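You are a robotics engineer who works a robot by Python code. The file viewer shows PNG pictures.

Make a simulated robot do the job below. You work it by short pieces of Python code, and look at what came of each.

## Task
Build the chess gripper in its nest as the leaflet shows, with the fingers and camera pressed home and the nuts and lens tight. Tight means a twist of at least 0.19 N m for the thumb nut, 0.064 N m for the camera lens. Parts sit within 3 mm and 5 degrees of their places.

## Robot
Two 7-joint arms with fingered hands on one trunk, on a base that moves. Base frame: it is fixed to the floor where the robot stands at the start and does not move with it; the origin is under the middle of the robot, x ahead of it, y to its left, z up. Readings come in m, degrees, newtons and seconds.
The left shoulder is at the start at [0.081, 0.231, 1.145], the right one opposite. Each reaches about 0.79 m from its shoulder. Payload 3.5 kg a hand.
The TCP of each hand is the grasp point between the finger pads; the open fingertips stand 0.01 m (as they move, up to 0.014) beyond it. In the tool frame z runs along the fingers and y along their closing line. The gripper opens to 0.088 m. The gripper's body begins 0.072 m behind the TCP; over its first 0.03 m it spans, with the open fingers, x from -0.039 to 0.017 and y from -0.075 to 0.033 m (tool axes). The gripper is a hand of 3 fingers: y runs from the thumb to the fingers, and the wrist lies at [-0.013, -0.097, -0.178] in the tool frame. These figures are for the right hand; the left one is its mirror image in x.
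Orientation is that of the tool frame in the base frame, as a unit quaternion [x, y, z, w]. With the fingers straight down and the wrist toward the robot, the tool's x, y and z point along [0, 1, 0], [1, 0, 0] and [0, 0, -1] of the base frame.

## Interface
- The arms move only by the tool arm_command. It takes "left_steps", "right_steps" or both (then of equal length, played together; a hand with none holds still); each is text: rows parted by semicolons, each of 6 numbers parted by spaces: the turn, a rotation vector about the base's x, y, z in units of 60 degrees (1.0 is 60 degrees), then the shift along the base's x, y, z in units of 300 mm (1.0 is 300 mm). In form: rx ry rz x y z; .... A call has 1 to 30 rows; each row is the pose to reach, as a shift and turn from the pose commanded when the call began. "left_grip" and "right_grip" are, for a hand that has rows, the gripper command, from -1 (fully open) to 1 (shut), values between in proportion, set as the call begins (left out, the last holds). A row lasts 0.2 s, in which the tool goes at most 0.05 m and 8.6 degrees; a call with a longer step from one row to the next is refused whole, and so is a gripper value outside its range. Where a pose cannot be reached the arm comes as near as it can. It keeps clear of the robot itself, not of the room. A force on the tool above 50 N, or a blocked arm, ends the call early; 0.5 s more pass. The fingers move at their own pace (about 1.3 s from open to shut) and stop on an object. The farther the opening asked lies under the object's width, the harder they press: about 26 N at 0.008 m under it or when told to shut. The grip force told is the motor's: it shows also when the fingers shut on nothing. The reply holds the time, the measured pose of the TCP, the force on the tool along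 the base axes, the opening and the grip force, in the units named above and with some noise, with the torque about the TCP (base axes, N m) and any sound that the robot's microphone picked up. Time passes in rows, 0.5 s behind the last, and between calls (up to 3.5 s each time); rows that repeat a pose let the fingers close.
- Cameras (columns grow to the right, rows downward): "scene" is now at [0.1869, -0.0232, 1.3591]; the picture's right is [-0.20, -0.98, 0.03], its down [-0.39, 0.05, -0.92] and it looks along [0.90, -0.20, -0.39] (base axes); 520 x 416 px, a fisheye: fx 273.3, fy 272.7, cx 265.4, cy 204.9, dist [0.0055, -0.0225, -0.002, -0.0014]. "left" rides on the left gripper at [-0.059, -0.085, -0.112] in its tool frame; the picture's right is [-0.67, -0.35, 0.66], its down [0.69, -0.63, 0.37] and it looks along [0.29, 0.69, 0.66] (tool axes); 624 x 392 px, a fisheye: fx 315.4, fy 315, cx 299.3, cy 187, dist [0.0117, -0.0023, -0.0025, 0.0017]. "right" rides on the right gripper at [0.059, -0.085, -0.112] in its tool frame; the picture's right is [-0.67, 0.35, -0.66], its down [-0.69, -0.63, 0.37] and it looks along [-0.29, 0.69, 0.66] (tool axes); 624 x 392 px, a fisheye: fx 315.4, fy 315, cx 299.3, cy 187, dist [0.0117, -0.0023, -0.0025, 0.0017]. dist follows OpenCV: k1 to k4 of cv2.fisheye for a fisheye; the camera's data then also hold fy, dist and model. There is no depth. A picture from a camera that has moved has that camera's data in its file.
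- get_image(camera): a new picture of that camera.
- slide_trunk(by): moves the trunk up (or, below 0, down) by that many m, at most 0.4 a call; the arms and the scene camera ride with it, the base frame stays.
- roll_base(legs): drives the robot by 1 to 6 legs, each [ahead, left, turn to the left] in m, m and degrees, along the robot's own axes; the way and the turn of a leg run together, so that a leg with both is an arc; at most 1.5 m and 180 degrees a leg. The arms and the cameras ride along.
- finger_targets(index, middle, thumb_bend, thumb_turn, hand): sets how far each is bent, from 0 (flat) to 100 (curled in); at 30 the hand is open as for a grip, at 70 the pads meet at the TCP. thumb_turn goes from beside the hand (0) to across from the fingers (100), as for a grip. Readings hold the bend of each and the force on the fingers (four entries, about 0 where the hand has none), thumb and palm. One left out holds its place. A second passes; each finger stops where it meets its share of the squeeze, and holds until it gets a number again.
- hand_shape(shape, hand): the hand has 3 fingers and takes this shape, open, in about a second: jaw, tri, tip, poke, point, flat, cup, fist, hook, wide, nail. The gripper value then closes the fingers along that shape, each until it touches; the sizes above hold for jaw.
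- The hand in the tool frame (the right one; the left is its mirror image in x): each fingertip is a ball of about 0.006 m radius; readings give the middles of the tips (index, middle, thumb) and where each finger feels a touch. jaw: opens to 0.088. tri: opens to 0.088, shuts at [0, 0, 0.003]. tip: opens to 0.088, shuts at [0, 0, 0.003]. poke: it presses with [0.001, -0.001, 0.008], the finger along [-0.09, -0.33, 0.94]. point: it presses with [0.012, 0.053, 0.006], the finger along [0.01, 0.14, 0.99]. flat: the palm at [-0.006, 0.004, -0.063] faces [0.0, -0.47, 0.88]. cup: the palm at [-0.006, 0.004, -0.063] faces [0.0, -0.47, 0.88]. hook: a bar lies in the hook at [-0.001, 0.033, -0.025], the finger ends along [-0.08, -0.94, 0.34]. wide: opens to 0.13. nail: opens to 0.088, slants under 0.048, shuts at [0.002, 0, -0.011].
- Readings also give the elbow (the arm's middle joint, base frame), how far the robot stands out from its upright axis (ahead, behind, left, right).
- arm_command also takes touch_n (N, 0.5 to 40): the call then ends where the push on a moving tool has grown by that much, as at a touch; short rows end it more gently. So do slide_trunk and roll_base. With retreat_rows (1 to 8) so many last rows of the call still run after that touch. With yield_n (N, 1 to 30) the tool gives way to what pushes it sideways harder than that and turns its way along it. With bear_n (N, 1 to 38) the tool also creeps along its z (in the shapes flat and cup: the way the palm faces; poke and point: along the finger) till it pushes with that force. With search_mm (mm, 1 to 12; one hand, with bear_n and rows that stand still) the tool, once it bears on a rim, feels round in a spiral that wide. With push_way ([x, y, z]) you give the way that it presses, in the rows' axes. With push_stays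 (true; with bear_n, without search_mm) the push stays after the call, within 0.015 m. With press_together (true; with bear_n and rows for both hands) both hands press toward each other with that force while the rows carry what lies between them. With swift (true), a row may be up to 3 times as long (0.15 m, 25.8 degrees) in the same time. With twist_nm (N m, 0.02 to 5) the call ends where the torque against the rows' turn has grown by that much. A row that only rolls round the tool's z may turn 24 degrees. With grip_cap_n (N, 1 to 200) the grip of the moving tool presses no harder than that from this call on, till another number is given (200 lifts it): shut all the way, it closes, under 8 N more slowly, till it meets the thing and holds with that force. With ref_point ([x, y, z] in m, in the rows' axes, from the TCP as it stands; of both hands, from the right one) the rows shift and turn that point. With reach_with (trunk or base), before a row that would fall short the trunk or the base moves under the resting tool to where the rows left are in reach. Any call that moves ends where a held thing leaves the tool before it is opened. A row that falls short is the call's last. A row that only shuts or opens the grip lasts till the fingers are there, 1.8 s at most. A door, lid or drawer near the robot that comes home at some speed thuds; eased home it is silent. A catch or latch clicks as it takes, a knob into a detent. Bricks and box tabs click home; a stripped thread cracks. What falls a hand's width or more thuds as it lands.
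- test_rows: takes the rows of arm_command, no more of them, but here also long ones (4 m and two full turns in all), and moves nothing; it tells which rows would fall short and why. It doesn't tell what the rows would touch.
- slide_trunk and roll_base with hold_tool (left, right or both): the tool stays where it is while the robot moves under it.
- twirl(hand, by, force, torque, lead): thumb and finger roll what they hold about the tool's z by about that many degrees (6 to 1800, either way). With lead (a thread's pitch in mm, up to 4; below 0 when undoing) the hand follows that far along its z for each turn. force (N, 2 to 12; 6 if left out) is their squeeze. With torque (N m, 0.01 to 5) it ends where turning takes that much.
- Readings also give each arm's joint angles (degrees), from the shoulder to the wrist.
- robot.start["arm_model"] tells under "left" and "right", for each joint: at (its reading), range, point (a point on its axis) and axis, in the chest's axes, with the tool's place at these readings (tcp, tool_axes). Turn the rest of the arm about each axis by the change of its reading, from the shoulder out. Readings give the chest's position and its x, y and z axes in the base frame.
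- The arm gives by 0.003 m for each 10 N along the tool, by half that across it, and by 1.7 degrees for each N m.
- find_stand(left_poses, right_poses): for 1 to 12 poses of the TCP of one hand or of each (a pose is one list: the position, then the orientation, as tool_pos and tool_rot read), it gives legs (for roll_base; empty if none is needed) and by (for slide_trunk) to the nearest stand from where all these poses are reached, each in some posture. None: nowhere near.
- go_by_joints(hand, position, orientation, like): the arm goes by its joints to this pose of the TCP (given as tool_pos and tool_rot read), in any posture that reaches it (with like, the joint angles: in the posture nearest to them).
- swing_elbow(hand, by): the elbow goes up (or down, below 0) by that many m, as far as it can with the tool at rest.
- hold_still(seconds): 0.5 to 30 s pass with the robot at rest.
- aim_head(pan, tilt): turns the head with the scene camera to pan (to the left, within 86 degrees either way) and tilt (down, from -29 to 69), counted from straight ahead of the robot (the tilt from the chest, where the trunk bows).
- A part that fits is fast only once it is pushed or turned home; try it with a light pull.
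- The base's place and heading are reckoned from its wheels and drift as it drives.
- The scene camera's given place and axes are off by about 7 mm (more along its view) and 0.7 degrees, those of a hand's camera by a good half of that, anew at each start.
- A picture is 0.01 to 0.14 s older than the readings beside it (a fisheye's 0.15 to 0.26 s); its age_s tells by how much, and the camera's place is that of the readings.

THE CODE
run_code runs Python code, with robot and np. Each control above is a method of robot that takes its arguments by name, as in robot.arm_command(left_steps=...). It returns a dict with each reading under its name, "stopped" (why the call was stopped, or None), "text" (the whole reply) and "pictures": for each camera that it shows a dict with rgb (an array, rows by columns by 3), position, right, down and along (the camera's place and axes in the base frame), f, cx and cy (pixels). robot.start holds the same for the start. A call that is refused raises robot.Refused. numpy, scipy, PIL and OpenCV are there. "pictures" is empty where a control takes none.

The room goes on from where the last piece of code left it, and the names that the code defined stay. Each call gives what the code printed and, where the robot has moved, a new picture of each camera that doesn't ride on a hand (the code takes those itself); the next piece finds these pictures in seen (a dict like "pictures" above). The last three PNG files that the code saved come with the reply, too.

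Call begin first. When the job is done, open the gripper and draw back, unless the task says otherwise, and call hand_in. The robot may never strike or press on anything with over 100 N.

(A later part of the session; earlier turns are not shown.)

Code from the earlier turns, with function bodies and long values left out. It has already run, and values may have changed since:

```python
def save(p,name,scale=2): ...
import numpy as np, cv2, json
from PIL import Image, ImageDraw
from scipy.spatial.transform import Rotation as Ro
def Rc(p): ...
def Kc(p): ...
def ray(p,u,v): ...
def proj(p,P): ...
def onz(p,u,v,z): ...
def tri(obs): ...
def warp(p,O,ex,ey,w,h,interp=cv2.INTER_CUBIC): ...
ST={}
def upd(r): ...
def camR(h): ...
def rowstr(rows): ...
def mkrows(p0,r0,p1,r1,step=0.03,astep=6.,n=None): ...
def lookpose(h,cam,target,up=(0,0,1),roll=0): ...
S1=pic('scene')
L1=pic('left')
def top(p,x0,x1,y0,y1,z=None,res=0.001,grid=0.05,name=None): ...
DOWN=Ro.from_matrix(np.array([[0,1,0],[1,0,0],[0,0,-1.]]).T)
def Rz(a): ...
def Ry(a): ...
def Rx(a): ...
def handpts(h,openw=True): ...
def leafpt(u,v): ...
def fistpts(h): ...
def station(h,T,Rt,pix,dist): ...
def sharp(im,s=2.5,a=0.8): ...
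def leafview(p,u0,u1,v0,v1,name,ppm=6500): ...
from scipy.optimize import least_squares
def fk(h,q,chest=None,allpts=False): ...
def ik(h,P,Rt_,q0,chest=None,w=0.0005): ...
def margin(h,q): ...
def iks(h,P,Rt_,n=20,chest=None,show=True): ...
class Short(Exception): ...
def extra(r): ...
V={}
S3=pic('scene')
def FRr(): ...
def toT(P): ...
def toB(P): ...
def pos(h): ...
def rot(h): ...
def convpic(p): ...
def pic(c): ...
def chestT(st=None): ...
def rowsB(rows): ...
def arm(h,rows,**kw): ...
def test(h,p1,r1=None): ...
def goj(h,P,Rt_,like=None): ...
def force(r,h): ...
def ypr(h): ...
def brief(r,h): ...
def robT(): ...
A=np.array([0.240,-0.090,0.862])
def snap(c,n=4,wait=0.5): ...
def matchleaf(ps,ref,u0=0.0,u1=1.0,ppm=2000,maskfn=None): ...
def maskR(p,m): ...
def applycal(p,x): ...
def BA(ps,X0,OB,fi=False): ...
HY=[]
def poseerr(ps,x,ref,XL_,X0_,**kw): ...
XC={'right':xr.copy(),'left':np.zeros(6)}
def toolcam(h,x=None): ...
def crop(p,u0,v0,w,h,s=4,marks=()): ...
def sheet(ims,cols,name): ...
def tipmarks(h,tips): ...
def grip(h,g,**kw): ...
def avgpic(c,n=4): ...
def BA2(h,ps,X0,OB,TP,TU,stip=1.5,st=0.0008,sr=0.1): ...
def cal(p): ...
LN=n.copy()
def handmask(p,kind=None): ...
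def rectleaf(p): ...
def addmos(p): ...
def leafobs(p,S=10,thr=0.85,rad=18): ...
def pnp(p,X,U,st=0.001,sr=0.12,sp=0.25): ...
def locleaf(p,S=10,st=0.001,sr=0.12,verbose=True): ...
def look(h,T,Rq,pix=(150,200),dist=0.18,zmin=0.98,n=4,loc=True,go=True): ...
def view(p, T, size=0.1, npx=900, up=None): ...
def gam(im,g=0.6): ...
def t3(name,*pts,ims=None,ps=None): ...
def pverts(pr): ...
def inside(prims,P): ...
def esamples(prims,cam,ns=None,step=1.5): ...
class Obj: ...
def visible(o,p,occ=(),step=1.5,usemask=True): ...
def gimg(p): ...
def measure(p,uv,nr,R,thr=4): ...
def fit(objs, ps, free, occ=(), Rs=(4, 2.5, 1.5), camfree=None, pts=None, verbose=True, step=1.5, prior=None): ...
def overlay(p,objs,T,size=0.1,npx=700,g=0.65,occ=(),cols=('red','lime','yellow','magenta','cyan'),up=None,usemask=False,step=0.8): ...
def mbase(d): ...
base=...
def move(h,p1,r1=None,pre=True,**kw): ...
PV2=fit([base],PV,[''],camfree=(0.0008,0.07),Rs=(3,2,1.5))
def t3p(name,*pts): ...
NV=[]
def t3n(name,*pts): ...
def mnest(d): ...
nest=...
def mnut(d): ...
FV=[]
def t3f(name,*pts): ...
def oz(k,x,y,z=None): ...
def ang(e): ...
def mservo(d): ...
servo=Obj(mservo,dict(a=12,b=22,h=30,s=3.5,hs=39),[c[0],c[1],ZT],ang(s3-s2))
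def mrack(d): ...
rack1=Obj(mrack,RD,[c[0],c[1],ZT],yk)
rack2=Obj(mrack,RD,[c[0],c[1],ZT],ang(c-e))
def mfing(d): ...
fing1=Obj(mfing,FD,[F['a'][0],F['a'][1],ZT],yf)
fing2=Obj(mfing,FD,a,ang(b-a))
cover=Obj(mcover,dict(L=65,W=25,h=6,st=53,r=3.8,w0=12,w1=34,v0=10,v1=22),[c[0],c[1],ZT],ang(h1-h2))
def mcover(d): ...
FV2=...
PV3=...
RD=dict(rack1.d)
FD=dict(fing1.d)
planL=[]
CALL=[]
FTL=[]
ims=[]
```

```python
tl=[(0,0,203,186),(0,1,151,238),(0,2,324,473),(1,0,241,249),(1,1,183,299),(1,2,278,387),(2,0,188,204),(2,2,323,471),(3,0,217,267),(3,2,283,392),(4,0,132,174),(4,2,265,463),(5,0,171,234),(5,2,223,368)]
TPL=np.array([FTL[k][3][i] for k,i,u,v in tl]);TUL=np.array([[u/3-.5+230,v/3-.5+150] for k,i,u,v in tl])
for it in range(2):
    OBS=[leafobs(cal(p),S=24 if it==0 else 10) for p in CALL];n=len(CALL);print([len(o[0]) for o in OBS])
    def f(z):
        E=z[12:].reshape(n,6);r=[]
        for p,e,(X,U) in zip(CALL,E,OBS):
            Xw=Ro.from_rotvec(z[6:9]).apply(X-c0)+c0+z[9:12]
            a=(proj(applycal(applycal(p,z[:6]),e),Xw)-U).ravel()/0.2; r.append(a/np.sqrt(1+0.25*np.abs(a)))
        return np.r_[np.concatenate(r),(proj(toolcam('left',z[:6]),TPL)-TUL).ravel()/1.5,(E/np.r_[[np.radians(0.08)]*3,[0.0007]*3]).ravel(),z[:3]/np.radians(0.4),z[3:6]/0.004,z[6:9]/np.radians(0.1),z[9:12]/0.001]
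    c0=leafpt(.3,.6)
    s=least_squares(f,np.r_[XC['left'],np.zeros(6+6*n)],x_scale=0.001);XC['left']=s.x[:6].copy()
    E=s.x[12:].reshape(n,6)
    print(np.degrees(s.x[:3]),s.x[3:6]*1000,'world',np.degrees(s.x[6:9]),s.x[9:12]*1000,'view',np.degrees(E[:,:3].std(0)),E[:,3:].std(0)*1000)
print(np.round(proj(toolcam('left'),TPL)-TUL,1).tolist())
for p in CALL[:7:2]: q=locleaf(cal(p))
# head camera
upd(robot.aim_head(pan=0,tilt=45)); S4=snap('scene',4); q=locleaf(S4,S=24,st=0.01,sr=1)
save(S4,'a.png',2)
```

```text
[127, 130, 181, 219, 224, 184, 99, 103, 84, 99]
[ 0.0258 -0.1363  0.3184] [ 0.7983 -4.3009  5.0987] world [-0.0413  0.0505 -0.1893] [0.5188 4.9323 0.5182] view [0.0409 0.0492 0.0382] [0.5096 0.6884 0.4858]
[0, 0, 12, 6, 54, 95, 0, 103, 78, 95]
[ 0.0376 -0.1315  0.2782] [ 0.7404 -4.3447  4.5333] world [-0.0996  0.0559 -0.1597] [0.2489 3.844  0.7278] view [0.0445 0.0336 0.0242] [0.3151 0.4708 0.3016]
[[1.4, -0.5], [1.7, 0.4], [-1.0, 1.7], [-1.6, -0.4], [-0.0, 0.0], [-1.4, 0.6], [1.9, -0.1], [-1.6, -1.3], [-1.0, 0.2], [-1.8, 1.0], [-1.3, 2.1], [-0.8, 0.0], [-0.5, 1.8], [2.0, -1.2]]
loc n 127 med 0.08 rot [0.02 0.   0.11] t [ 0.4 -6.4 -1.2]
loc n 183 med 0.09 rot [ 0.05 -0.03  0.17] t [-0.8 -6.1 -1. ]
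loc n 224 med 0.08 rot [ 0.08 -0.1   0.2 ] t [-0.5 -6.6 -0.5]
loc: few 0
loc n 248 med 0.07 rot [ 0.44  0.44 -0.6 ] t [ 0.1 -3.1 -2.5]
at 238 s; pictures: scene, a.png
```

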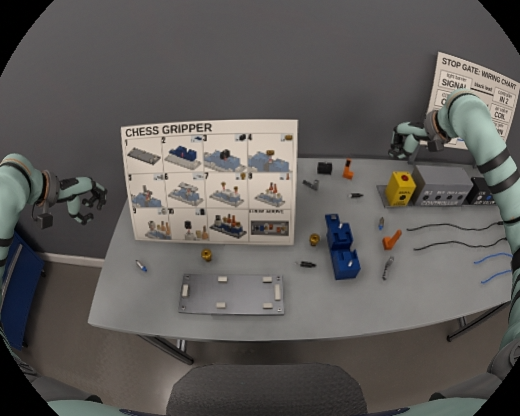

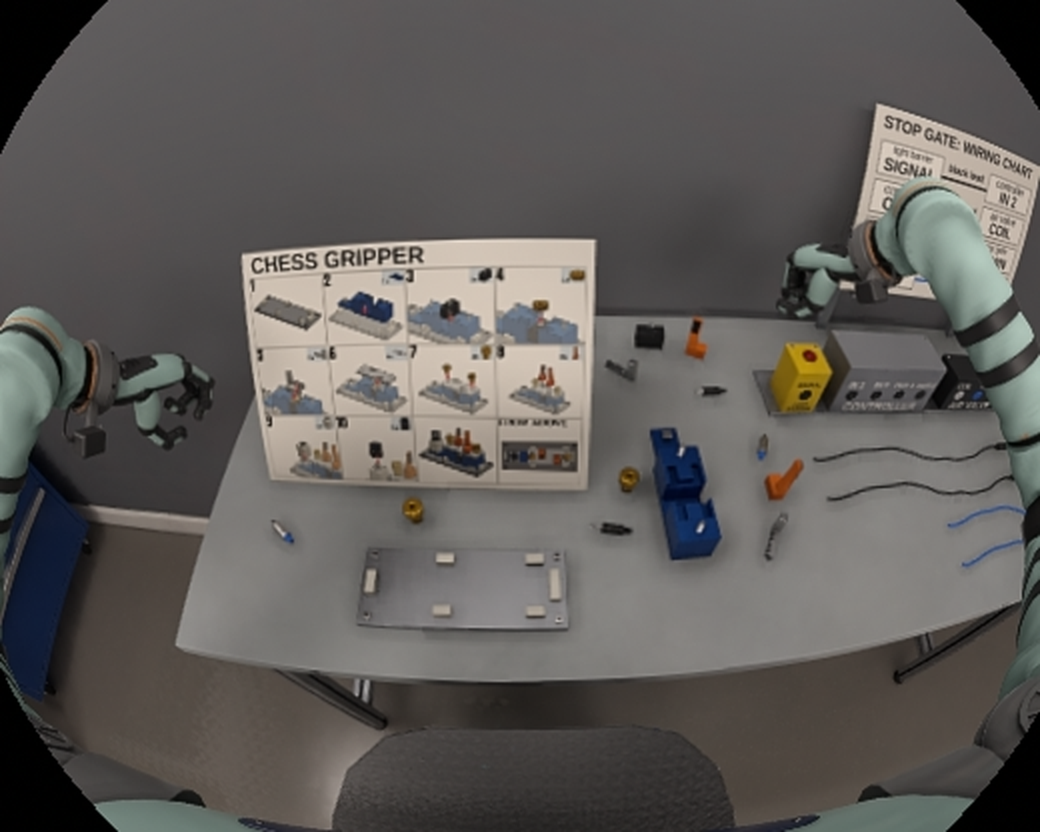

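```python
print(robT(),HY[0].get('st',{}).get('robot x, y, heading'),NV[0]['st']['robot x, y, heading'],CALL[0]['st']['robot x, y, heading'],ST['robot x, y, heading'])
move('right',[0.25,-0.52,1.07],Rz(20)*DOWN,quiet=True)
p=locleaf(cal(snap('right')),S=24,st=0.004)
p=locleaf(cal(snap('left')),S=24,st=0.004)
for p in CALL: q=locleaf(cal(p),S=24,st=0.004)
```

```text
[-0.2362 -0.4344  0.4   ] None [0.1208, -0.3587, 12.7] [0.1208, -0.3587, 12.7] [0.1208, -0.3587, 12.7]
loc n 135 med 0.03 rot [-0.04 -0.03  0.19] t [-0.5  1.2 -0.4]
loc n 131 med 0.08 rot [-0.01 -0.01  0.17] t [-0.8 -5.7 -1.4]
loc n 127 med 0.07 rot [0.04 0.02 0.13] t [ 0.5 -6.6 -1.2]
loc n 130 med 0.07 rot [-0.03  0.04  0.18] t [-0.8 -6.4 -0.9]
loc n 183 med 0.09 rot [ 0.06 -0.02  0.18] t [-0.8 -6.1 -0.9]
loc n 228 med 0.08 rot [ 0.09 -0.13  0.18] t [-1.9 -6.1 -1.4]
loc n 224 med 0.08 rot [ 0.08 -0.1   0.21] t [-0.5 -6.6 -0.5]
loc n 184 med 0.08 rot [ 0.08 -0.1   0.11] t [-0.3 -5.9 -1.2]
loc n 98 med 0.07 rot [ 0.08 -0.04  0.11] t [-0.9 -5.8 -0.5]
loc n 103 med 0.07 rot [0.06 0.03 0.21] t [-0.6 -3.9 -2.1]
loc n 83 med 0.07 rot [ 0.1  -0.    0.16] t [-0.8 -4.9 -0.7]
loc n 99 med 0.08 rot [ 0.13 -0.06  0.17] t [ 0.6 -5.1 -0.2]
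at 242 s; pictures: scene
```

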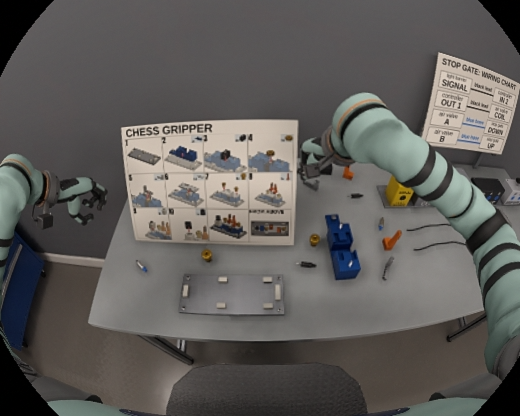

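```python
OFF={'right':np.zeros(3),'left':np.array([-0.0005,-0.006,-0.001]),'scene':np.array([0,-0.003,-0.0025])}
def pos(h): return toT(ST[h+'_tool_pos'])+OFF[h]
def pic(c):
    p=convpic(robot.get_image(camera=c)['pictures'][c]); p['position']=p['position']+OFF[c]; return p
def goj(h,P,Rt_,like=None):
    kw=dict(hand=h,position=[float(x) for x in toB(np.asarray(P)-OFF[h])],orientation=[float(x) for x in (FRr()*Rt_).as_quat()])
    if like is not None: kw['like']=[float(x) for x in like]
    r=upd(robot.go_by_joints(**kw)); brief(r,h); return r
XC['scene']=np.r_[Rc(S4).T@np.radians([0.44,0.44,-0.6]),0,0,0]
for p in CALL[:3]:
    q=cal(p);q['position']=q['position']+OFF['left']; q=locleaf(q,verbose=False)
move('right',[0.20,-0.50,1.06],Rz(5)*DOWN,quiet=True)
upd(robot.hand_shape(shape='fist',hand='left'))
Rq=Rz(-72)*Ry(-45)*DOWN
t,d=station('left',np.array([0.17,-0.5,1.11]),Rq,(440,130),0.25);print(t,d,test('left',t,Rq))
```

```text
[ 0.2308 -0.3706  1.1315] [ 0.1535 -0.9747 -0.1624] every row is in reach
at 244 s; pictures: scene
```

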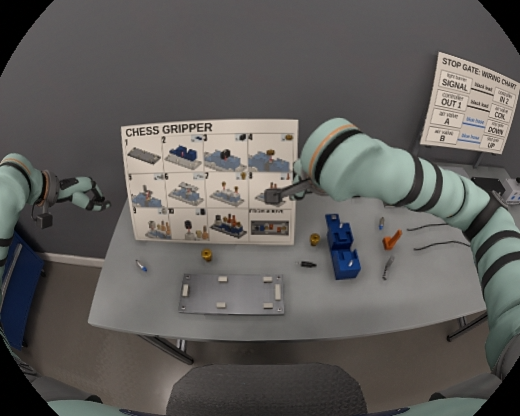

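```python
move('left',t,Rq,quiet=True)
def toolview(p,h,name=None,y0=-0.17,y1=0.08,z0=-0.26,z1=0.02,res=0.0004,x=0):
    Rr=rot(h);O=pos(h)+Rr.apply([x,y0,z0]);w=int((y1-y0)/res);hh=int((z1-z0)/res)
    im=gam(Image.fromarray(warp(p,O,Rr.apply([0,res,0]),Rr.apply([0,0,res]),w,hh)),0.7);d=ImageDraw.Draw(im,'RGBA')
    for y in np.arange(np.ceil(y0/.02)*.02,y1,.02): u=(y-y0)/res;d.line([u,0,u,hh],fill=(255,0,0,70));d.text((u+2,2),'%d'%round(y*1000),fill='yellow')
    for z in np.arange(np.ceil(z0/.02)*.02,z1,.02): v=(z-z0)/res;d.line([0,v,w,v],fill=(255,0,0,70));d.text((2,v-10),'%d'%round(z*1000),fill='yellow')
    return im
def gw(w): return float(np.clip(1-2*w/0.088,-1,1))
ims=[]
for sh,w in[('jaw',0.062),('jaw',0.025),('tip',0.05),('tip',0.02),('nail',0.03)]:
    if ST['right_shape']!=sh: upd(robot.hand_shape(shape=sh,hand='right'))
    grip('right',gw(w)); p=cal(snap('left',3)); print(sh,ST['right_gripper_width'],ST['right_fingertips'])
    if not ims: toolview(p,'right').save('a.png'); save(p,'c.png')
    ims.append(toolview(p,'right',y0=-0.07,y1=0.07,z0=-0.10,res=0.0003))
sheet(ims,3,'b.png')
```

```text
jaw 0.0646 [[0.0045, 0.0374, 0.0045], [-0.0081, 0.0366, 0.0039], [-0.0004, -0.0376, 0.003]]
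jaw 0.0237 [[0.0044, 0.0182, 0.0043], [-0.0091, 0.0179, 0.0025], [0.0003, -0.0195, 0.0025]]
tip 0.0494 [[-0.0009, 0.0297, 0.0038], [-0.0065, -0.0032, -0.0389], [0.0002, -0.031, 0.0032]]
tip 0.0159 [[0.0001, 0.0162, 0.0043], [-0.0065, -0.0032, -0.0389], [0.0005, -0.016, 0.0032]]
nail 0.0309 [[0.0008, 0.021, -0.0113], [-0.007, -0.0031, -0.0389], [0.0008, -0.0214, -0.0123]]
at 261 s; pictures: scene, a.png, c.png, b.png
```

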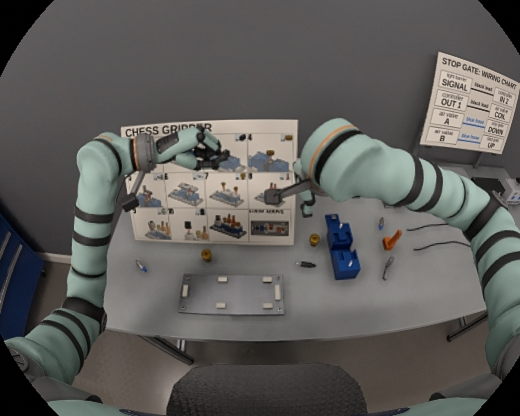

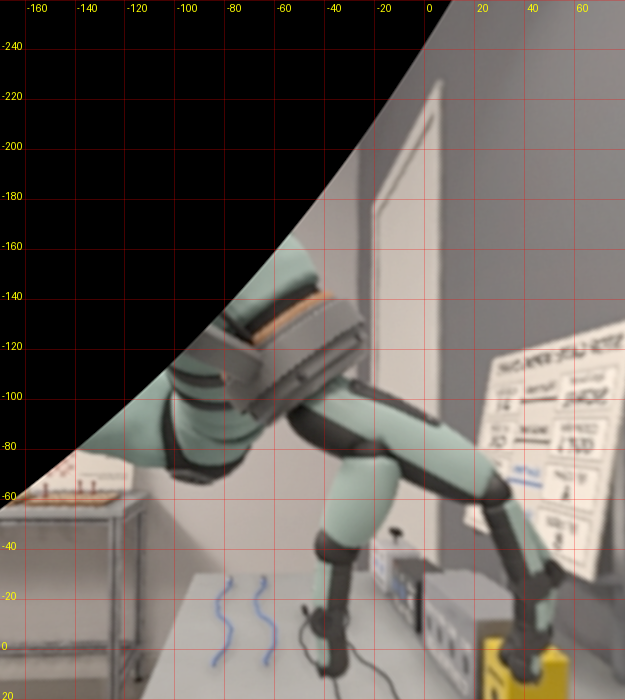

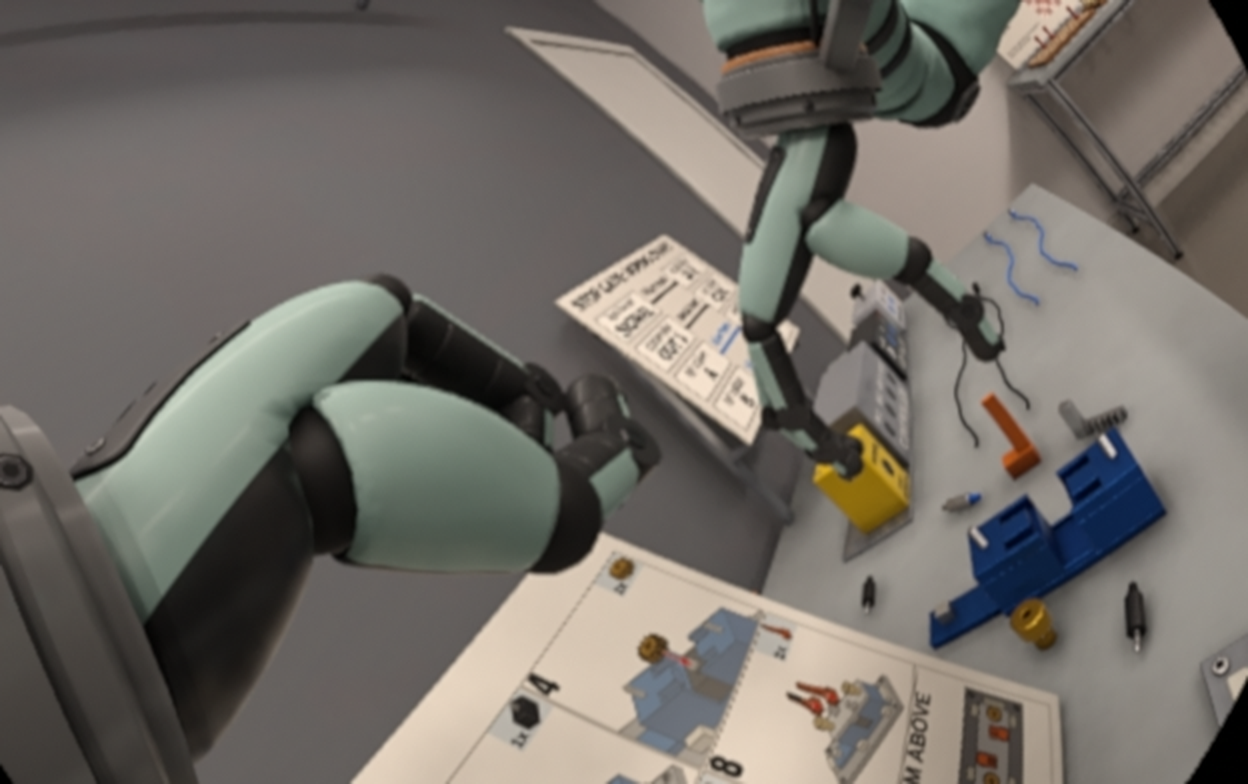

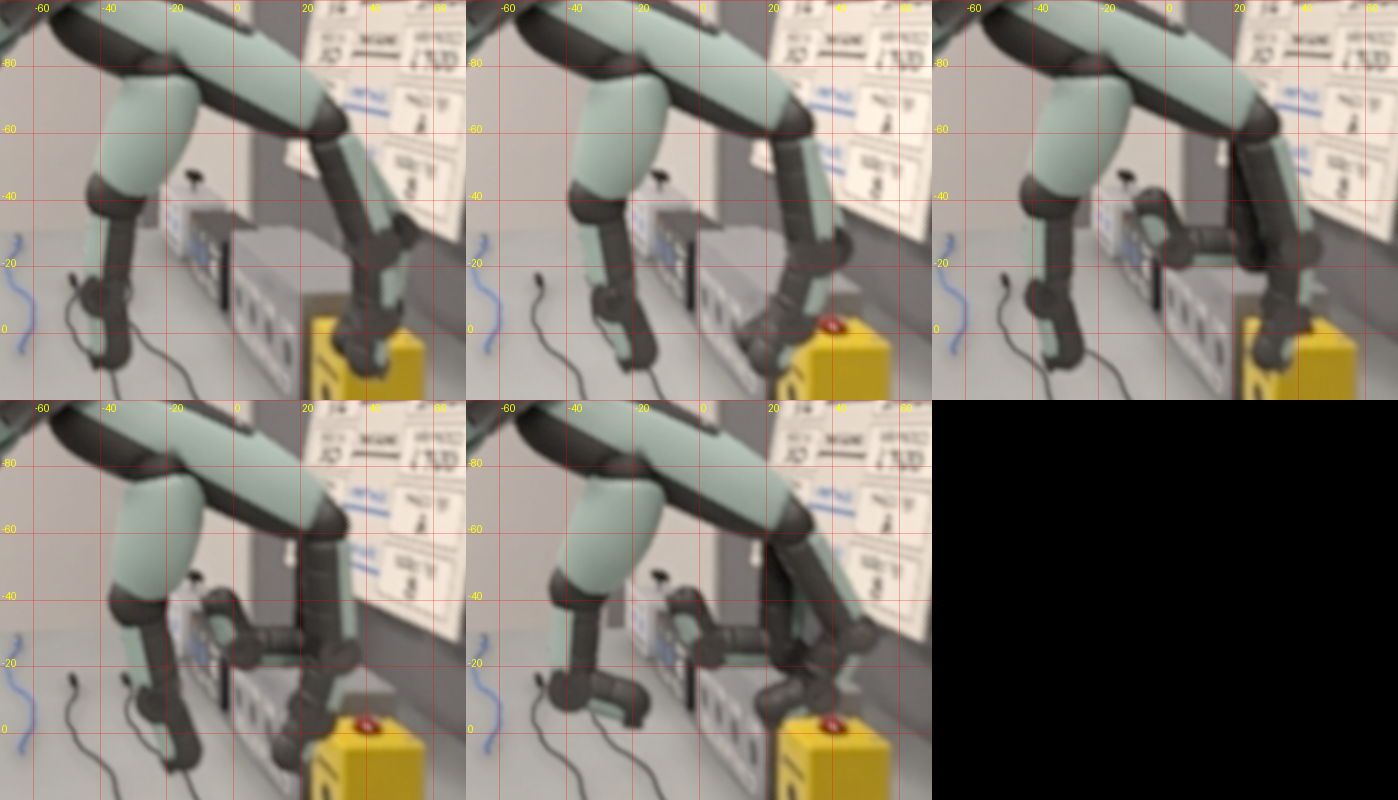

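```python
def fine(h,P,Rq=None,tol=0.0005,atol=0.3,n=4,verbose=True,**kw):
    P=np.asarray(P,float);Rq=rot(h) if Rq is None else Rq
    for i in range(n):
        e=P-pos(h);a=(Rq*rot(h).inv()).as_rotvec(degrees=True)
        if np.linalg.norm(e)<tol and np.linalg.norm(a)<atol: break
        rows=mkrows(pos(h),rot(h),P,Rq,0.008,3); r=arm(h,rows+[rows[-1]],**kw)
        if r['stopped']: brief(r,h); raise Short()
    if verbose: print('fine',i,np.round((pos(h)-P)*1000,1),np.round((rot(h)*Rq.inv()).as_rotvec(degrees=True),2))
def tcp_of(p):
    q=toolcam(p['cam']);R=Rc(p)@Rc(q).T
    return p['position']-R@q['position'],Ro.from_matrix(R)
def locate(p,statics,occ=(),leaf=True,st=0.0015,sr=0.12,Rs=(4,2.5,1.5),verbose=True):
    xu=leafobs(p,S=14) if leaf else (np.zeros((0,3)),np.zeros((0,2)))
    if len(xu[0]) and occ:
        d=p['position']-xu[0];Q=xu[0][:,None]+d[:,None]*np.linspace(0.05,0.8,120)[None,:,None];k=np.ones(len(d),bool)
        for o in occ: k&=~inside(o.prims(),o.L(Q)).any(1)
        xu=(xu[0][k],xu[1][k])
    q=p
    if len(xu[0])>=8: q=applycal(p,pnp(p,xu[0],xu[1],st,sr)[0])
    if statics: q=fit(list(statics),[q],['']*len(statics),occ=occ,camfree=(st,sr),pts=[xu],Rs=Rs,verbose=False)[0]
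    if p['cam']!='scene':
        t0,r0=tcp_of(p);t1,r1=tcp_of(q);q['dP']=t1-t0;q['dR']=r1*r0.inv()
        if verbose: print('loc',p['cam'],'leaf',len(xu[0]),'dP',np.round(q['dP']*1000,1),'dR',np.round(q['dR'].as_rotvec(degrees=True),2))
    return q
def see(h,statics=(),n=4,**kw): return locate(cal(snap(h,n,0.5)),statics,**kw)
def tipsW(h,p=None):
    t,R=(pos(h),rot(h)) if p is None else tcp_of(p)
    return t+R.apply(np.array(ST[h+'_fingertips']))
move('left',[0.12,-0.12,1.08],Rz(-45)*DOWN,quiet=True)
upd(robot.hand_shape(shape='jaw',hand='right')); grip('right',gw(0.062))
G=base.W([-38.7,0,-15]); Rg=Rz(base.ypr()[0]+180)*DOWN; G=G-Rg.apply([-0.001,0,0])
print(G,test('right',G+[0,0,0.07],Rg))
move('right',G+[0,0,0.07],Rg); move('right',G+[0,0,0.035],Rg,step=0.01,quiet=True); fine('right',G+[0,0,0.035],Rg)
p=see('right',[base]); print(np.round(base.L(tipsW('right',p)),1))
overlay(p,[base],G,0.2,900).save('a.png')
```

```text
[ 0.2464 -0.6153  0.8833] every row is in reach
r t 268.0 pos [ 0.2472 -0.6168  0.9524] ypr [2.4 0.5 0.1] F [-0.2  1.   0.5] M [ 0.01 -0.02 -0.02] w 0.0638 ff 0.0 q [42, 51, -43, 117, 63, -97, 88] stop None
   err mm [ 0.8 -1.5 -0.9] deg 0.49
fine 3 [-1.4 -0.1 -2.1] [ 0.01  0.16 -0.1 ]
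loc right leaf 7 dP [ 0.8  0.2 -0.6] dR [ 0.02 -0.03  0.03]
[[-74.4  -7.2  13.8]
 [-75.4   7.1  15.3]
 [  0.   -2.1  15.9]]
at 272 s; pictures: scene, a.png
```

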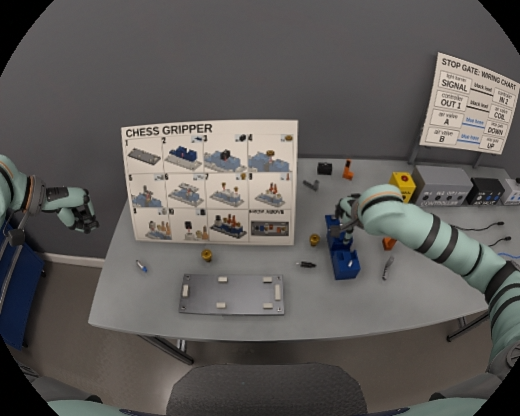

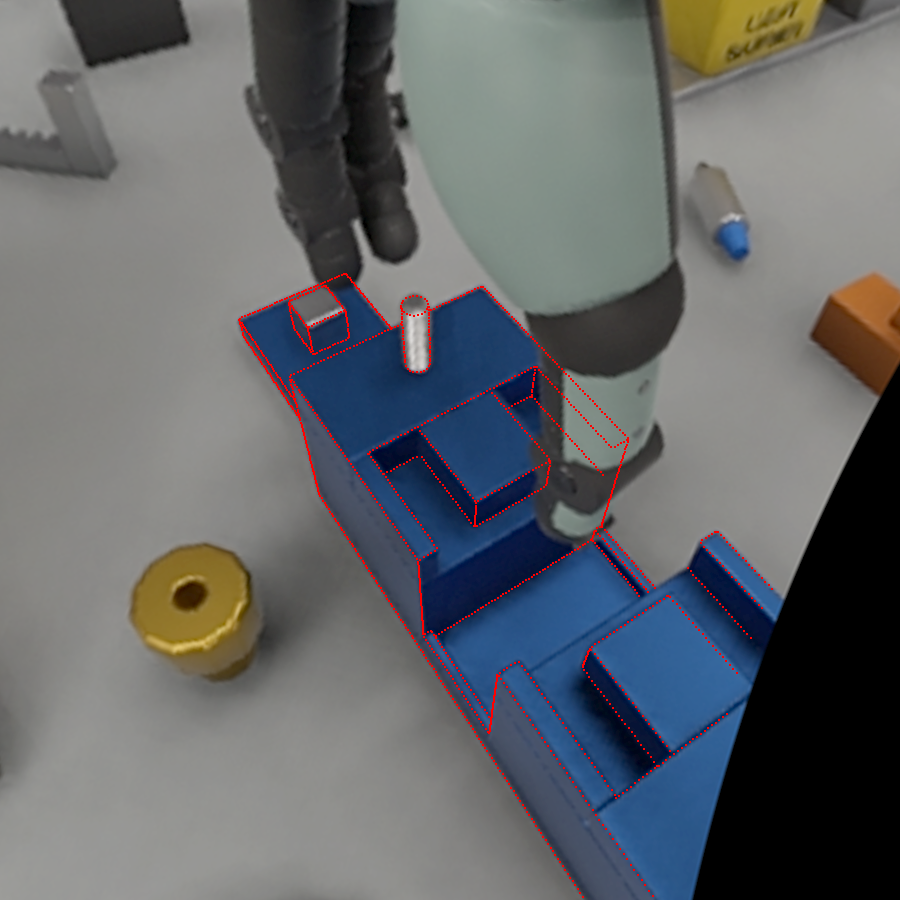

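```python
def rel(h,d=(0,0,0),rv=(0,0,0),n=1,hold=0,**kw):
    row=np.r_[np.asarray(rv,float)/60,np.asarray(d,float)/0.3]
    return arm(h,[row*(i+1)/n for i in range(n)]+[row]*hold,**kw)
rel('right',[0,0,0.015],n=3)
P0=pos('right');cum=np.zeros(3)
def stepT(d,**kw):
    global cum
    r=rel('right',np.array(d)/1000,**kw);cum=cum+d
    print(d,'cmd',cum,'got',np.round((pos('right')-P0)*1000,1),ypr('right'),r['time_s'])
for d in [[0,0,0]]*2+[[0.5,0,0]]*5+[[-0.5,0,0]]*5+[[0,0.5,0]]*5+[[0,-0.5,0]]*5+[[0,0,-0.5]]*5+[[0,0,0.5]]*5: stepT(d)
```

```text
[0, 0, 0] cmd [0. 0. 0.] got [0. 0. 0.] [2.3 0.2 0. ] 273.5
[0, 0, 0] cmd [0. 0. 0.] got [ 0.   0.  -0.1] [2.3 0.2 0. ] 273.8
[0.5, 0, 0] cmd [0.5 0.  0. ] got [ 0.   0.  -0.1] [2.3 0.2 0. ] 274.1
[0.5, 0, 0] cmd [1. 0. 0.] got [ 0.  -0.4  0.5] [2.3 0.2 0. ] 274.6
[0.5, 0, 0] cmd [1.5 0.  0. ] got [ 0.4 -1.   1.3] [2.3 0.2 0. ] 275.4
[0.5, 0, 0] cmd [2. 0. 0.] got [ 0.4 -0.5  0.9] [2.3 0.2 0. ] 276.0
[0.5, 0, 0] cmd [2.5 0.  0. ] got [ 1.3 -0.7  0.6] [2.3 0.2 0. ] 276.5
[-0.5, 0, 0] cmd [2. 0. 0.] got [ 1.5 -0.5  1.2] [2.3 0.2 0. ] 277.2
[-0.5, 0, 0] cmd [1.5 0.  0. ] got [0.9 0.6 1.1] [2.3 0.2 0. ] 277.5
[-0.5, 0, 0] cmd [1. 0. 0.] got [ 0.4 -1.5  2.1] [2.3 0.2 0. ] 277.9
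[-0.5, 0, 0] cmd [0.5 0.  0. ] got [-1.3 -1.4  1.5] [2.3 0.2 0. ] 278.3
[-0.5, 0, 0] cmd [0. 0. 0.] got [-0.8 -0.1  1. ] [2.3 0.2 0. ] 278.8
[0, 0.5, 0] cmd [0.  0.5 0. ] got [-0.8 -0.1  1. ] [2.3 0.2 0. ] 279.0
[0, 0.5, 0] cmd [0. 1. 0.] got [-1.4  0.4  0.8] [2.3 0.2 0. ] 279.7
[0, 0.5, 0] cmd [0.  1.5 0. ] got [-1.4  0.4  0.7] [2.3 0.2 0. ] 279.9
[0, 0.5, 0] cmd [0. 2. 0.] got [-1.4  0.9  1.3] [2.3 0.2 0. ] 280.3
[0, 0.5, 0] cmd [0.  2.5 0. ] got [-0.9  2.9  1.2] [2.3 0.2 0. ] 280.7
[0, -0.5, 0] cmd [0. 2. 0.] got [-0.9  3.   1.2] [2.3 0.2 0. ] 280.9
[0, -0.5, 0] cmd [0.  1.5 0. ] got [-1.2  0.5  1.9] [2.3 0.2 0. ] 281.3
[0, -0.5, 0] cmd [0. 1. 0.] got [-1.2  0.4  1.8] [2.3 0.2 0. ] 281.6
[0, -0.5, 0] cmd [0.  0.5 0. ] got [-1.2 -0.   2.4] [2.3 0.2 0. ] 282.1
[0, -0.5, 0] cmd [0. 0. 0.] got [-2.3 -0.1  1.9] [2.3 0.2 0. ] 282.6
[0, 0, -0.5] cmd [ 0.   0.  -0.5] got [-2.3  0.4  1.5] [2.3 0.2 0. ] 283.1
[0, 0, -0.5] cmd [ 0.  0. -1.] got [-2.1 -1.6  0.3] [2.3 0.2 0. ] 283.4
[0, 0, -0.5] cmd [ 0.   0.  -1.5] got [-2.  -1.7  0.3] [2.3 0.2 0. ] 283.6
[0, 0, -0.5] cmd [ 0.  0. -2.] got [-2.1 -1.2 -0.1] [2.3 0.2 0. ] 284.0
[0, 0, -0.5] cmd [ 0.   0.  -2.5] got [-1.5 -0.9 -1.9] [2.3 0.2 0. ] 284.4
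[0, 0, 0.5] cmd [ 0.  0. -2.] got [-1.6 -0.4 -1.4] [2.3 0.2 0. ] 284.8
[0, 0, 0.5] cmd [ 0.   0.  -1.5] got [-2.3 -1.2 -1.7] [2.3 0.2 0. ] 285.2
[0, 0, 0.5] cmd [ 0.  0. -1.] got [-1.2 -0.4  0. ] [2.3 0.2 0. ] 285.8
[0, 0, 0.5] cmd [ 0.   0.  -0.5] got [-1.3 -0.3  0.1] [2.3 0.2 0. ] 286.1
[0, 0, 0.5] cmd [0. 0. 0.] got [-1.4 -1.1  1. ] [2.3 0.2 0. ] 286.5
at 287 s; pictures: scene
```

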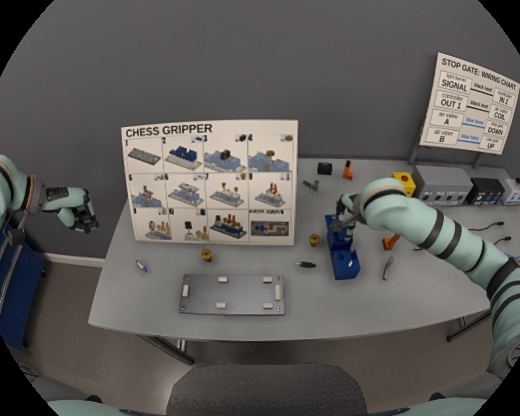

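```python
def truepos(h,statics,**kw):
    p=see(h,statics,n=2,verbose=False,Rs=(4,2),**kw); return tcp_of(p)+(p,)
t0,r0,_=truepos('right',[base],st=0.003,sr=0.3);P0=pos('right');cum=np.zeros(3);c0=chestT()[0]
for d in [[0.7,0,0]]*4+[[-0.7,0,0]]*4+[[0,0.7,0]]*4+[[0,-0.7,0]]*4+[[0,0,-1]]*3+[[0,0,1]]*3:
    r=rel('right',np.array(d)/1000,hold=1);cum=cum+d; a=pos('right')
    t,rr,_=truepos('right',[base],st=0.003,sr=0.3)
    print('cmd',np.round(cum,1),'read',np.round((a-P0)*1000,1),np.round((pos('right')-P0)*1000,1),'true',np.round((t-t0)*1000,1),np.round((rr*r0.inv()).as_rotvec(degrees=True),2),'chest',np.round((chestT()[0]-c0)*1000,1),ST['right_joint angles'][:4])
```

```text
cmd [0.7 0.  0. ] read [ 0.6  0.3 -1.3] [ 0.6  0.3 -1.3] true [1.  0.1 0.1] [ 0.   -0.01  0.  ] chest [0. 0. 0.] [39.9, 50.1, -44.4, 116.0]
cmd [1.4 0.  0. ] read [ 0.6  0.3 -1.3] [ 0.6  0.3 -1.3] true [1.  0.  0.1] [ 0.01 -0.01  0.  ] chest [0. 0. 0.] [39.9, 50.1, -44.4, 116.0]
cmd [2.1 0.  0. ] read [ 2.  -0.4 -0.6] [ 1.9 -0.3 -0.5] true [ 2.  -0.4 -0.3] [0.02 0.   0.  ] chest [0. 0. 0.] [39.9, 50.1, -44.4, 115.7]
cmd [2.8 0.  0. ] read [3.7 0.4 0.9] [3.6 0.4 1. ] true [3.  0.2 0.4] [-0.04  0.02 -0.02] chest [0. 0. 0.] [40.1, 50.0, -44.4, 115.5]
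cmd [2.1 0.  0. ] read [3.6 0.4 1. ] [3.6 0.4 1. ] true [3.  0.2 0.4] [-0.02  0.02 -0.02] chest [0. 0. 0.] [40.1, 50.0, -44.4, 115.5]
cmd [1.4 0.  0. ] read [1.9 0.3 0.7] [1.9 0.4 0.8] true [2.  0.2 0.6] [ 0.  0. -0.] chest [0. 0. 0.] [40.0, 50.1, -44.4, 115.8]
cmd [0.7 0.  0. ] read [0.8 0.5 0.2] [0.8 0.7 0.2] true [0.9 0.4 0.9] [-0.01 -0.   -0.01] chest [0. 0. 0.] [40.0, 50.1, -44.4, 116.0]
cmd [-0.  0.  0.] read [ 0.1  0.1 -0.6] [ 0.2  0.1 -0.7] true [ 0.  -0.1  0.4] [ 0.01  0.03 -0.  ] chest [0.  0.1 0. ] [39.8, 50.2, -44.4, 116.2]
cmd [-0.   0.7  0. ] read [ 0.2  0.6 -1.1] [ 0.2  0.6 -1.1] true [-0.   0.5  0.1] [ 0.01 -0.02 -0.  ] chest [0. 0. 0.] [39.8, 50.1, -44.4, 116.2]
cmd [-0.   1.4  0. ] read [-0.9  2.9 -1. ] [-0.9  2.9 -1. ] true [-0.   2.1 -0.3] [-0.02  0.01 -0.01] chest [0. 0. 0.] [39.9, 49.8, -44.5, 116.1]
cmd [-0.   2.1  0. ] read [-0.8  2.7 -1. ] [-0.8  2.7 -1. ] true [ 0.   2.1 -0.3] [-0.03  0.02 -0.02] chest [0.  0.1 0. ] [39.9, 49.8, -44.5, 116.1]
cmd [-0.   2.8  0. ] read [0.  3.  0.2] [0.  3.  0.2] true [0.  2.6 0.3] [-0.03  0.02 -0.02] chest [0. 0. 0.] [40.0, 49.8, -44.5, 116.1]
cmd [-0.   2.1  0. ] read [0.  3.  0.2] [0.  3.  0.2] true [0.  2.6 0.3] [-0.04  0.02 -0.02] chest [0.  0.1 0. ] [40.0, 49.8, -44.5, 116.1]
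cmd [-0.   1.4  0. ] read [0.  1.4 0.1] [0.  1.5 0.1] true [0.1 1.6 0.6] [-0.03  0.05 -0.02] chest [0. 0. 0.] [39.9, 50.0, -44.5, 116.2]
cmd [-0.   0.7  0. ] read [ 1.6  1.5 -0.5] [ 1.5  1.5 -0.4] true [1.  1.2 0.2] [-0.03  0.01 -0.01] chest [0.  0.1 0. ] [40.0, 49.9, -44.4, 115.9]
cmd [-0. -0.  0.] read [ 0.8 -0.2  0.6] [0.8 0.  0.6] true [ 0.5 -0.4  0.4] [-0.01 -0.01 -0.  ] chest [0. 0. 0.] [39.8, 50.2, -44.3, 116.1]
cmd [-0. -0. -1.] read [-0.5  0.9 -0.6] [-0.6  0.9 -0.5] true [ 0.4  0.2 -1. ] [-0.    0.06 -0.01] chest [0. 0. 0.] [39.7, 50.1, -44.4, 116.0]
cmd [-0. -0. -2.] read [-0.5  0.4 -0.9] [ 0.1  0.1 -1.8] true [ 0.4 -0.4 -1.4] [-0.    0.01 -0.01] chest [0.  0.1 0. ] [39.6, 50.1, -44.4, 116.0]
cmd [-0. -0. -3.] read [ 0.4  0.2 -3.4] [ 0.4  0.2 -3.3] true [ 0.5 -0.5 -2.7] [-0.    0.01 -0.01] chest [0.  0.1 0. ] [39.5, 50.1, -44.5, 115.9]
cmd [-0. -0. -2.] read [ 0.3 -0.5 -3.1] [ 0.3 -0.5 -3.1] true [ 0.5  0.1 -2. ] [-0.    0.02 -0.  ] chest [0. 0. 0.] [39.6, 50.0, -44.5, 115.9]
cmd [-0. -0. -1.] read [ 0.  -0.4 -0.3] [ 0.  -0.4 -0.4] true [ 0.5 -0.4 -0.5] [ 0.03 -0.04  0.01] chest [0. 0. 0.] [39.7, 50.2, -44.3, 116.0]
cmd [-0. -0.  0.] read [-1.2 -0.9 -0.4] [-1.1 -1.  -0.5] true [-0.5 -0.8  0.1] [ 0.01 -0.01 -0.  ] chest [0.  0.1 0. ] [39.6, 50.3, -44.3, 116.3]
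at 310 s; pictures: scene
```

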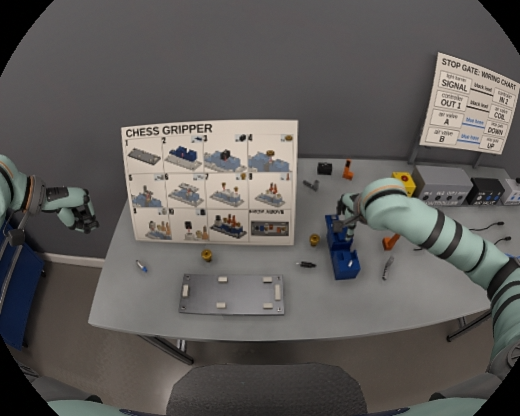

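```python
def goto_true(h,p,P,Rq=None,step=0.008,astep=3,hold=1,**kw):
    t,R=tcp_of(p);d=np.asarray(P)-t;rv=np.zeros(3) if Rq is None else (Rq*R.inv()).as_rotvec(degrees=True)
    n=int(max(1,np.ceil(np.linalg.norm(d)/step),np.ceil(np.linalg.norm(rv)/astep)))
    return rel(h,d,rv,n=n,hold=hold,**kw)
G=base.W([-39.2,0,-15])-Rg.apply([-0.001,0,0])
p=see('right',[base],st=0.002); goto_true('right',p,G+[0,0,0.028],Rg)
p=see('right',[base],st=0.002); print(np.round(base.L(tipsW('right',p)),1))
r=goto_true('right',p,G,Rg,step=0.005,touch_n=4); brief(r,'right')
p=see('right',[base],st=0.002); print(np.round(base.L(tipsW('right',p)),1))
overlay(p,[base],G,0.16,800).save('a.png')
```

```text
loc right leaf 11 dP [1.4 0.7 0.3] dR [ 0.04 -0.04  0.05]
loc right leaf 7 dP [ 0.   0.9 -0.6] dR [0.04 0.02 0.04]
[[-75.3  -7.8  10.2]
 [-76.3   6.5  11.8]
 [ -0.9  -2.7  11.7]]
r t 313.6 pos [ 0.2457 -0.6166  0.8814] ypr [ 2.5 -0.1 -0.2] F [-0.4 -0.3 -0.5] M [-0.    0.04  0.01] w 0.0638 ff 0.0 q [35, 47, -47, 111, 49, -86, 84] stop None
loc right leaf 1 dP [0.2 0.1 0.6] dR [0.03 0.03 0.04]
[[-75.1  -5.5 -19.7]
 [-76.1   8.8 -18.2]
 [ -0.7  -0.4 -18.3]]
at 314 s; pictures: scene, a.png
```

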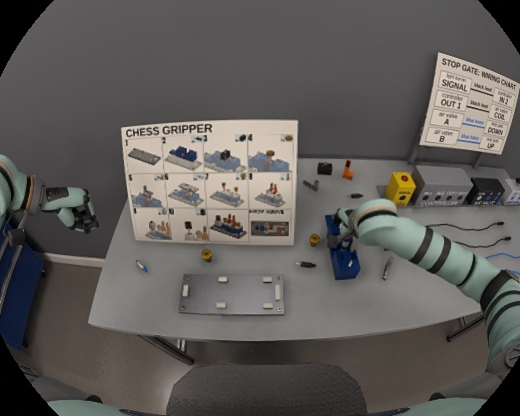

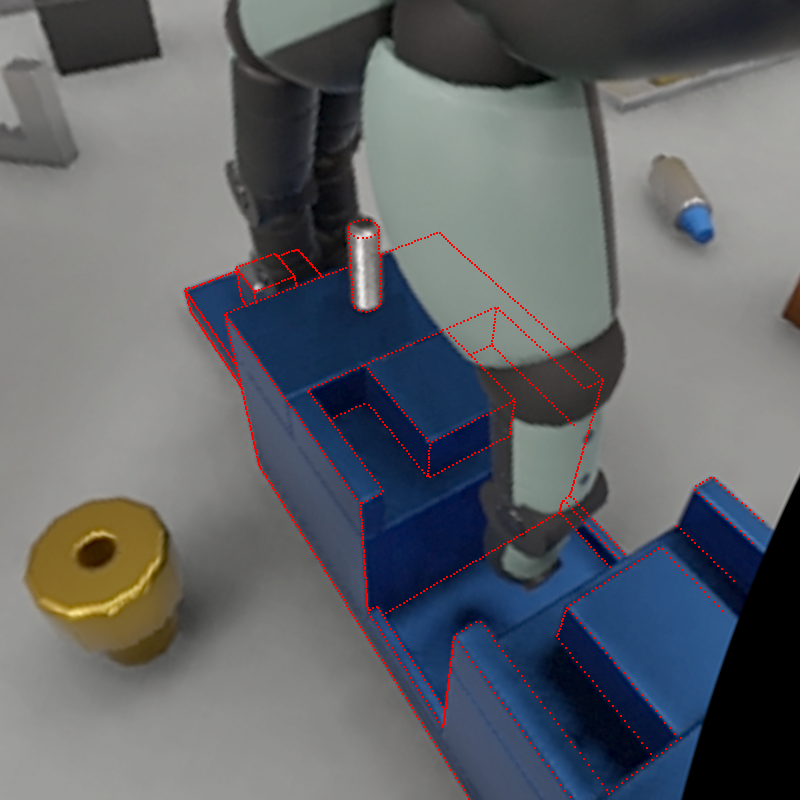

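```python
def fingers(r,h): print('   fingers',r[h+'_finger forces'],r[h+'_fingertips'],r[h+'_bend'])
def attach(o,p):
    t,R=tcp_of(p);o.rel=(R.inv().apply(o.t-t),R.inv()*o.R)
def follow(o,p):
    t,R=tcp_of(p);o.t=t+R.apply(o.rel[0]);o.R=R*o.rel[1]
def tool_for(o,t,R):
    Rt_=R*o.rel[1].inv(); return np.asarray(t)-Rt_.apply(o.rel[0]),Rt_
attach(base,p)
r=grip('right',1,grip_cap_n=20); brief(r,'right'); fingers(r,'right')
r=rel('right',[0,0,0.02],n=5,hold=3); brief(r,'right'); fingers(r,'right')
p=cal(snap('right')); follow(base,p); fit(base,[p],'x y z rx ry rz',prior={'x':2,'y':2,'z':2,'rx':2,'ry':2,'rz':2},Rs=(6,4,2.5,1.5)); attach(base,p)
overlay(p,[base],base.W([-20,0,-20]),0.2,800).save('a.png')
```

```text
r t 315.6 pos [ 0.246  -0.6162  0.881 ] ypr [ 2.4 -0.3 -0. ] F [ 0.5 -0.2  0.1] M [-0.02 -0.01 -0.02] w 0.0456 ff 19.7 q [35, 47, -47, 111, 49, -86, 84] stop None
    > right_touch: [[0.0053, 0.0258, 0.0032], [-0.0098, 0.0257, 0.0031], [0.0002, -0.0272, 0.0034]]
   fingers [12.8, 7.3, 0.0, 0.0, 18.8, 0.0] [[0.0055, 0.0284, 0.003], [-0.0096, 0.029, 0.003], [0.0001, -0.0314, 0.0022]] [49.0, 49.0, 50.0, 100.0]
r t 317.3 pos [ 0.2481 -0.6157  0.901 ] ypr [2.4 0.  0. ] F [ 0.1  0.2 -7.3] M [-0.01 -0.21  0.01] w 0.0422 ff 20.0 q [37, 48, -45, 113, 53, -90, 85] stop None
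    > right_touch: [[0.0053, 0.0244, 0.0022], [-0.0089, 0.025, 0.0049], [0.0, -0.0281, 0.0027]]
   fingers [12.3, 7.5, 0.0, 0.1, 19.9, 0.0] [[0.0053, 0.0282, 0.0036], [-0.0085, 0.0279, 0.003], [-0.0004, -0.0304, 0.0027]] [50.0, 50.0, 52.0, 100.0]
fit n 323 med 0.12 x-1.75±0.13; y-0.29±0.13; z-1.48±0.24; rx+1.23±0.16; ry-2.03±0.15; rz+0.07±0.08
    t [ 0.208  -0.6183  0.9161] ypr [-177.46    1.75   -1.02]
at 318 s; pictures: scene, a.png
```

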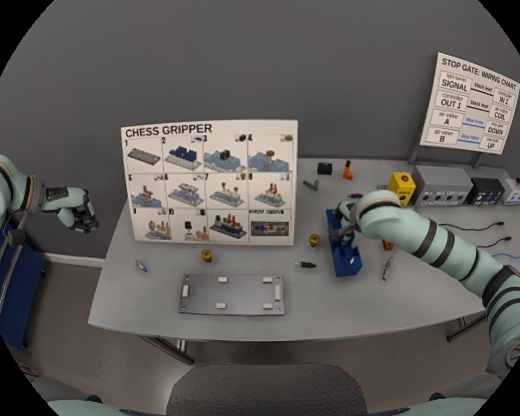

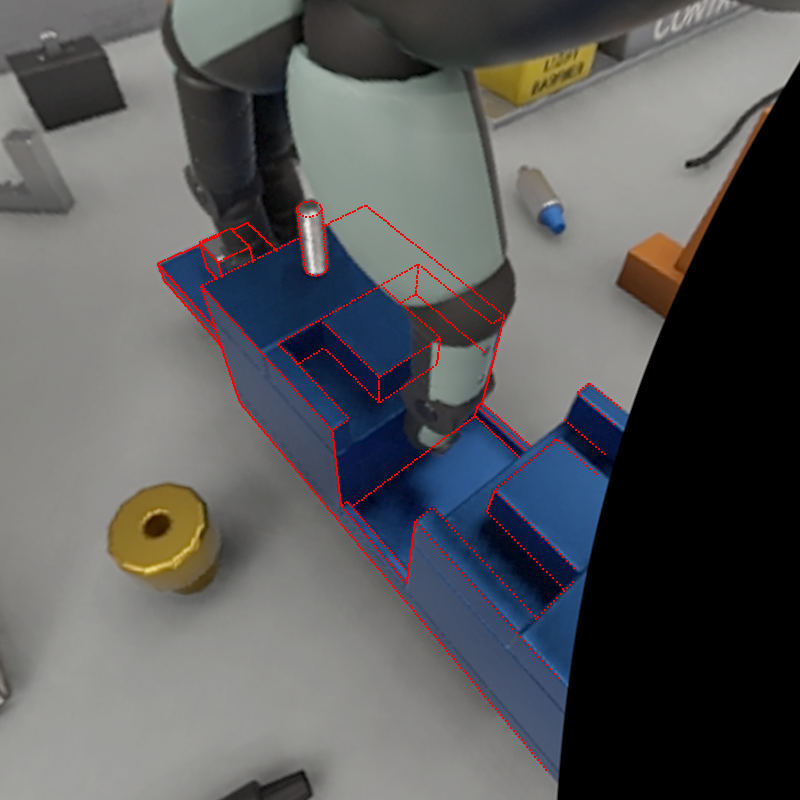

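```python
def refit(o,p,free='x y z rx ry rz',Rs=(5,3,2,1.5),occ=(),sig=2,**kw):
    follow(o,p); fit(o,[p],free,prior={k:sig for k in 'x y z rx ry rz'.split()},Rs=Rs,occ=occ,**kw); attach(o,p)
r=grip('right',1,grip_cap_n=28); brief(r,'right'); fingers(r,'right')
p=cal(snap('right')); refit(base,p)
p=cal(snap('right',wait=4)); refit(base,p)
```

```text
r t 318.6 pos [ 0.2482 -0.6156  0.901 ] ypr [2.4 0.  0. ] F [ 0.  -0.1 -7.1] M [ 0.01 -0.26 -0.02] w 0.0398 ff 26.0 q [37, 48, -45, 113, 53, -90, 85] stop None
    > right_touch: [[0.0054, 0.0254, 0.0028], [-0.0094, 0.025, 0.0039], [0.0013, -0.0273, 0.0025]]
   fingers [14.8, 9.2, 0.0, 0.0, 24.3, 0.0] [[0.0053, 0.0282, 0.0036], [-0.0085, 0.0279, 0.003], [0.0008, -0.0308, 0.003]] [50.0, 50.0, 54.0, 99.0]
fit n 317 med 0.13 x-0.19±0.13; y+0.35±0.13; z-0.22±0.24; rx-0.05±0.16; ry-0.19±0.16; rz-0.31±0.08
    t [ 0.2078 -0.6179  0.9157] ypr [-177.78    1.93   -0.96]
fit n 321 med 0.14 x+0.39±0.13; y-0.13±0.12; z-0.00±0.23; rx+0.19±0.15; ry+0.15±0.16; rz+0.04±0.08
    t [ 0.2082 -0.6181  0.9157] ypr [-177.74    1.79   -1.15]
at 323 s; pictures: scene
```

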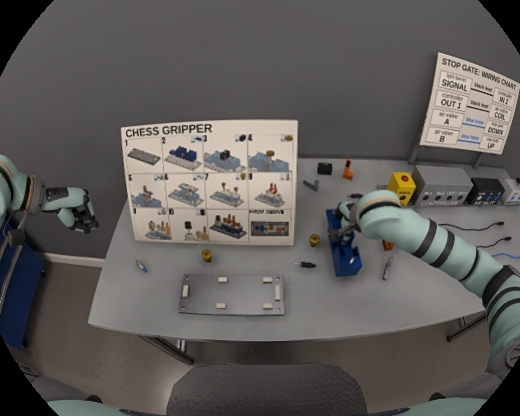

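```python
rel('right',[0,0,0.03],n=5)
BT=nest.W([0,0,48.3]);BR=nest.R
Tt,TR=tool_for(base,BT,BR);print(Tt,np.round((TR*DOWN.inv()).as_euler('ZYX',degrees=True),1))
move('right',[0.145,-0.57,0.935],Rz(45)*DOWN,step=0.012,astep=3)
move('right',[0.11,-0.46,0.935],TR,step=0.012,astep=3)
move('right',Tt+[0,0,0.04],TR,step=0.012,astep=3)
print(toT(ST['right_elbow']))
p=cal(snap('right'));follow(base,p);p=locate(p,[nest],occ=[base]);refit(base,p)
overlay(p,[base,nest],BT+[0,0.02,-0.03],0.26,1000).save('a.png')
Rq=Rz(-60)*Ry(-10)*DOWN;print(look('left',[0.11,-0.29,0.87],Rq,(450,170),0.22,go=False))
```

```text
[ 0.1084 -0.348   0.8937] [90.5  1.8 -1.3]
r t 327.8 pos [ 0.1449 -0.5697  0.9352] ypr [44.8 -0.1  0.5] F [ 0.2  0.3 -6.8] M [ 0.17 -0.15 -0.01] w 0.0391 ff 25.9 q [34, 59, -46, 130, 67, -73, 47] stop None
    > right_touch: [[0.0054, 0.0248, 0.0032], [-0.0084, 0.0247, 0.0039], [0.0011, -0.0283, 0.0031]]
   err mm [-0.1  0.3  0.2] deg 0.54
r t 331.5 pos [ 0.1082 -0.4595  0.9366] ypr [90.7  2.1 -1.5] F [ 0.7 -0.1 -7.3] M [ 0.23  0.01 -0.01] w 0.0389 ff 25.6 q [51, 43, -58, 119, 90, -74, 7] stop None
    > right_touch: [[0.0052, 0.025, 0.0042], [-0.0085, 0.0243, 0.0043], [0.0015, -0.0283, 0.0028]]
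   err mm [-1.8  0.5  1.6] deg 0.38
r t 334.5 pos [ 0.1102 -0.3497  0.9317] ypr [90.5  1.9 -1.3] F [-0.1  0.2 -7. ] M [0.21 0.02 0.  ] w 0.039 ff 26.2 q [59, 24, -64, 106, 83, -75, 16] stop None
    > right_touch: [[0.005, 0.0248, 0.0037], [-0.0081, 0.0248, 0.0039], [0.0014, -0.0275, 0.0027]]
   err mm [ 1.8 -1.7 -2. ] deg 0.08
[ 0.0718 -0.7248  1.0849]
loc right leaf 15 dP [ 0.1 -0.3  1. ] dR [ 0.1  -0.01 -0.09]
fit n 264 med 0.11 x-1.53±0.24; y-0.51±0.17; z-0.34±0.85; rx+0.48±0.33; ry-1.77±0.13; rz-0.55±0.10
    t [ 0.1095 -0.3912  0.9474] ypr [-90.24   0.52   1.83]
[ 0.1498 -0.192   0.98  ]
at 335 s; pictures: scene, a.png
```

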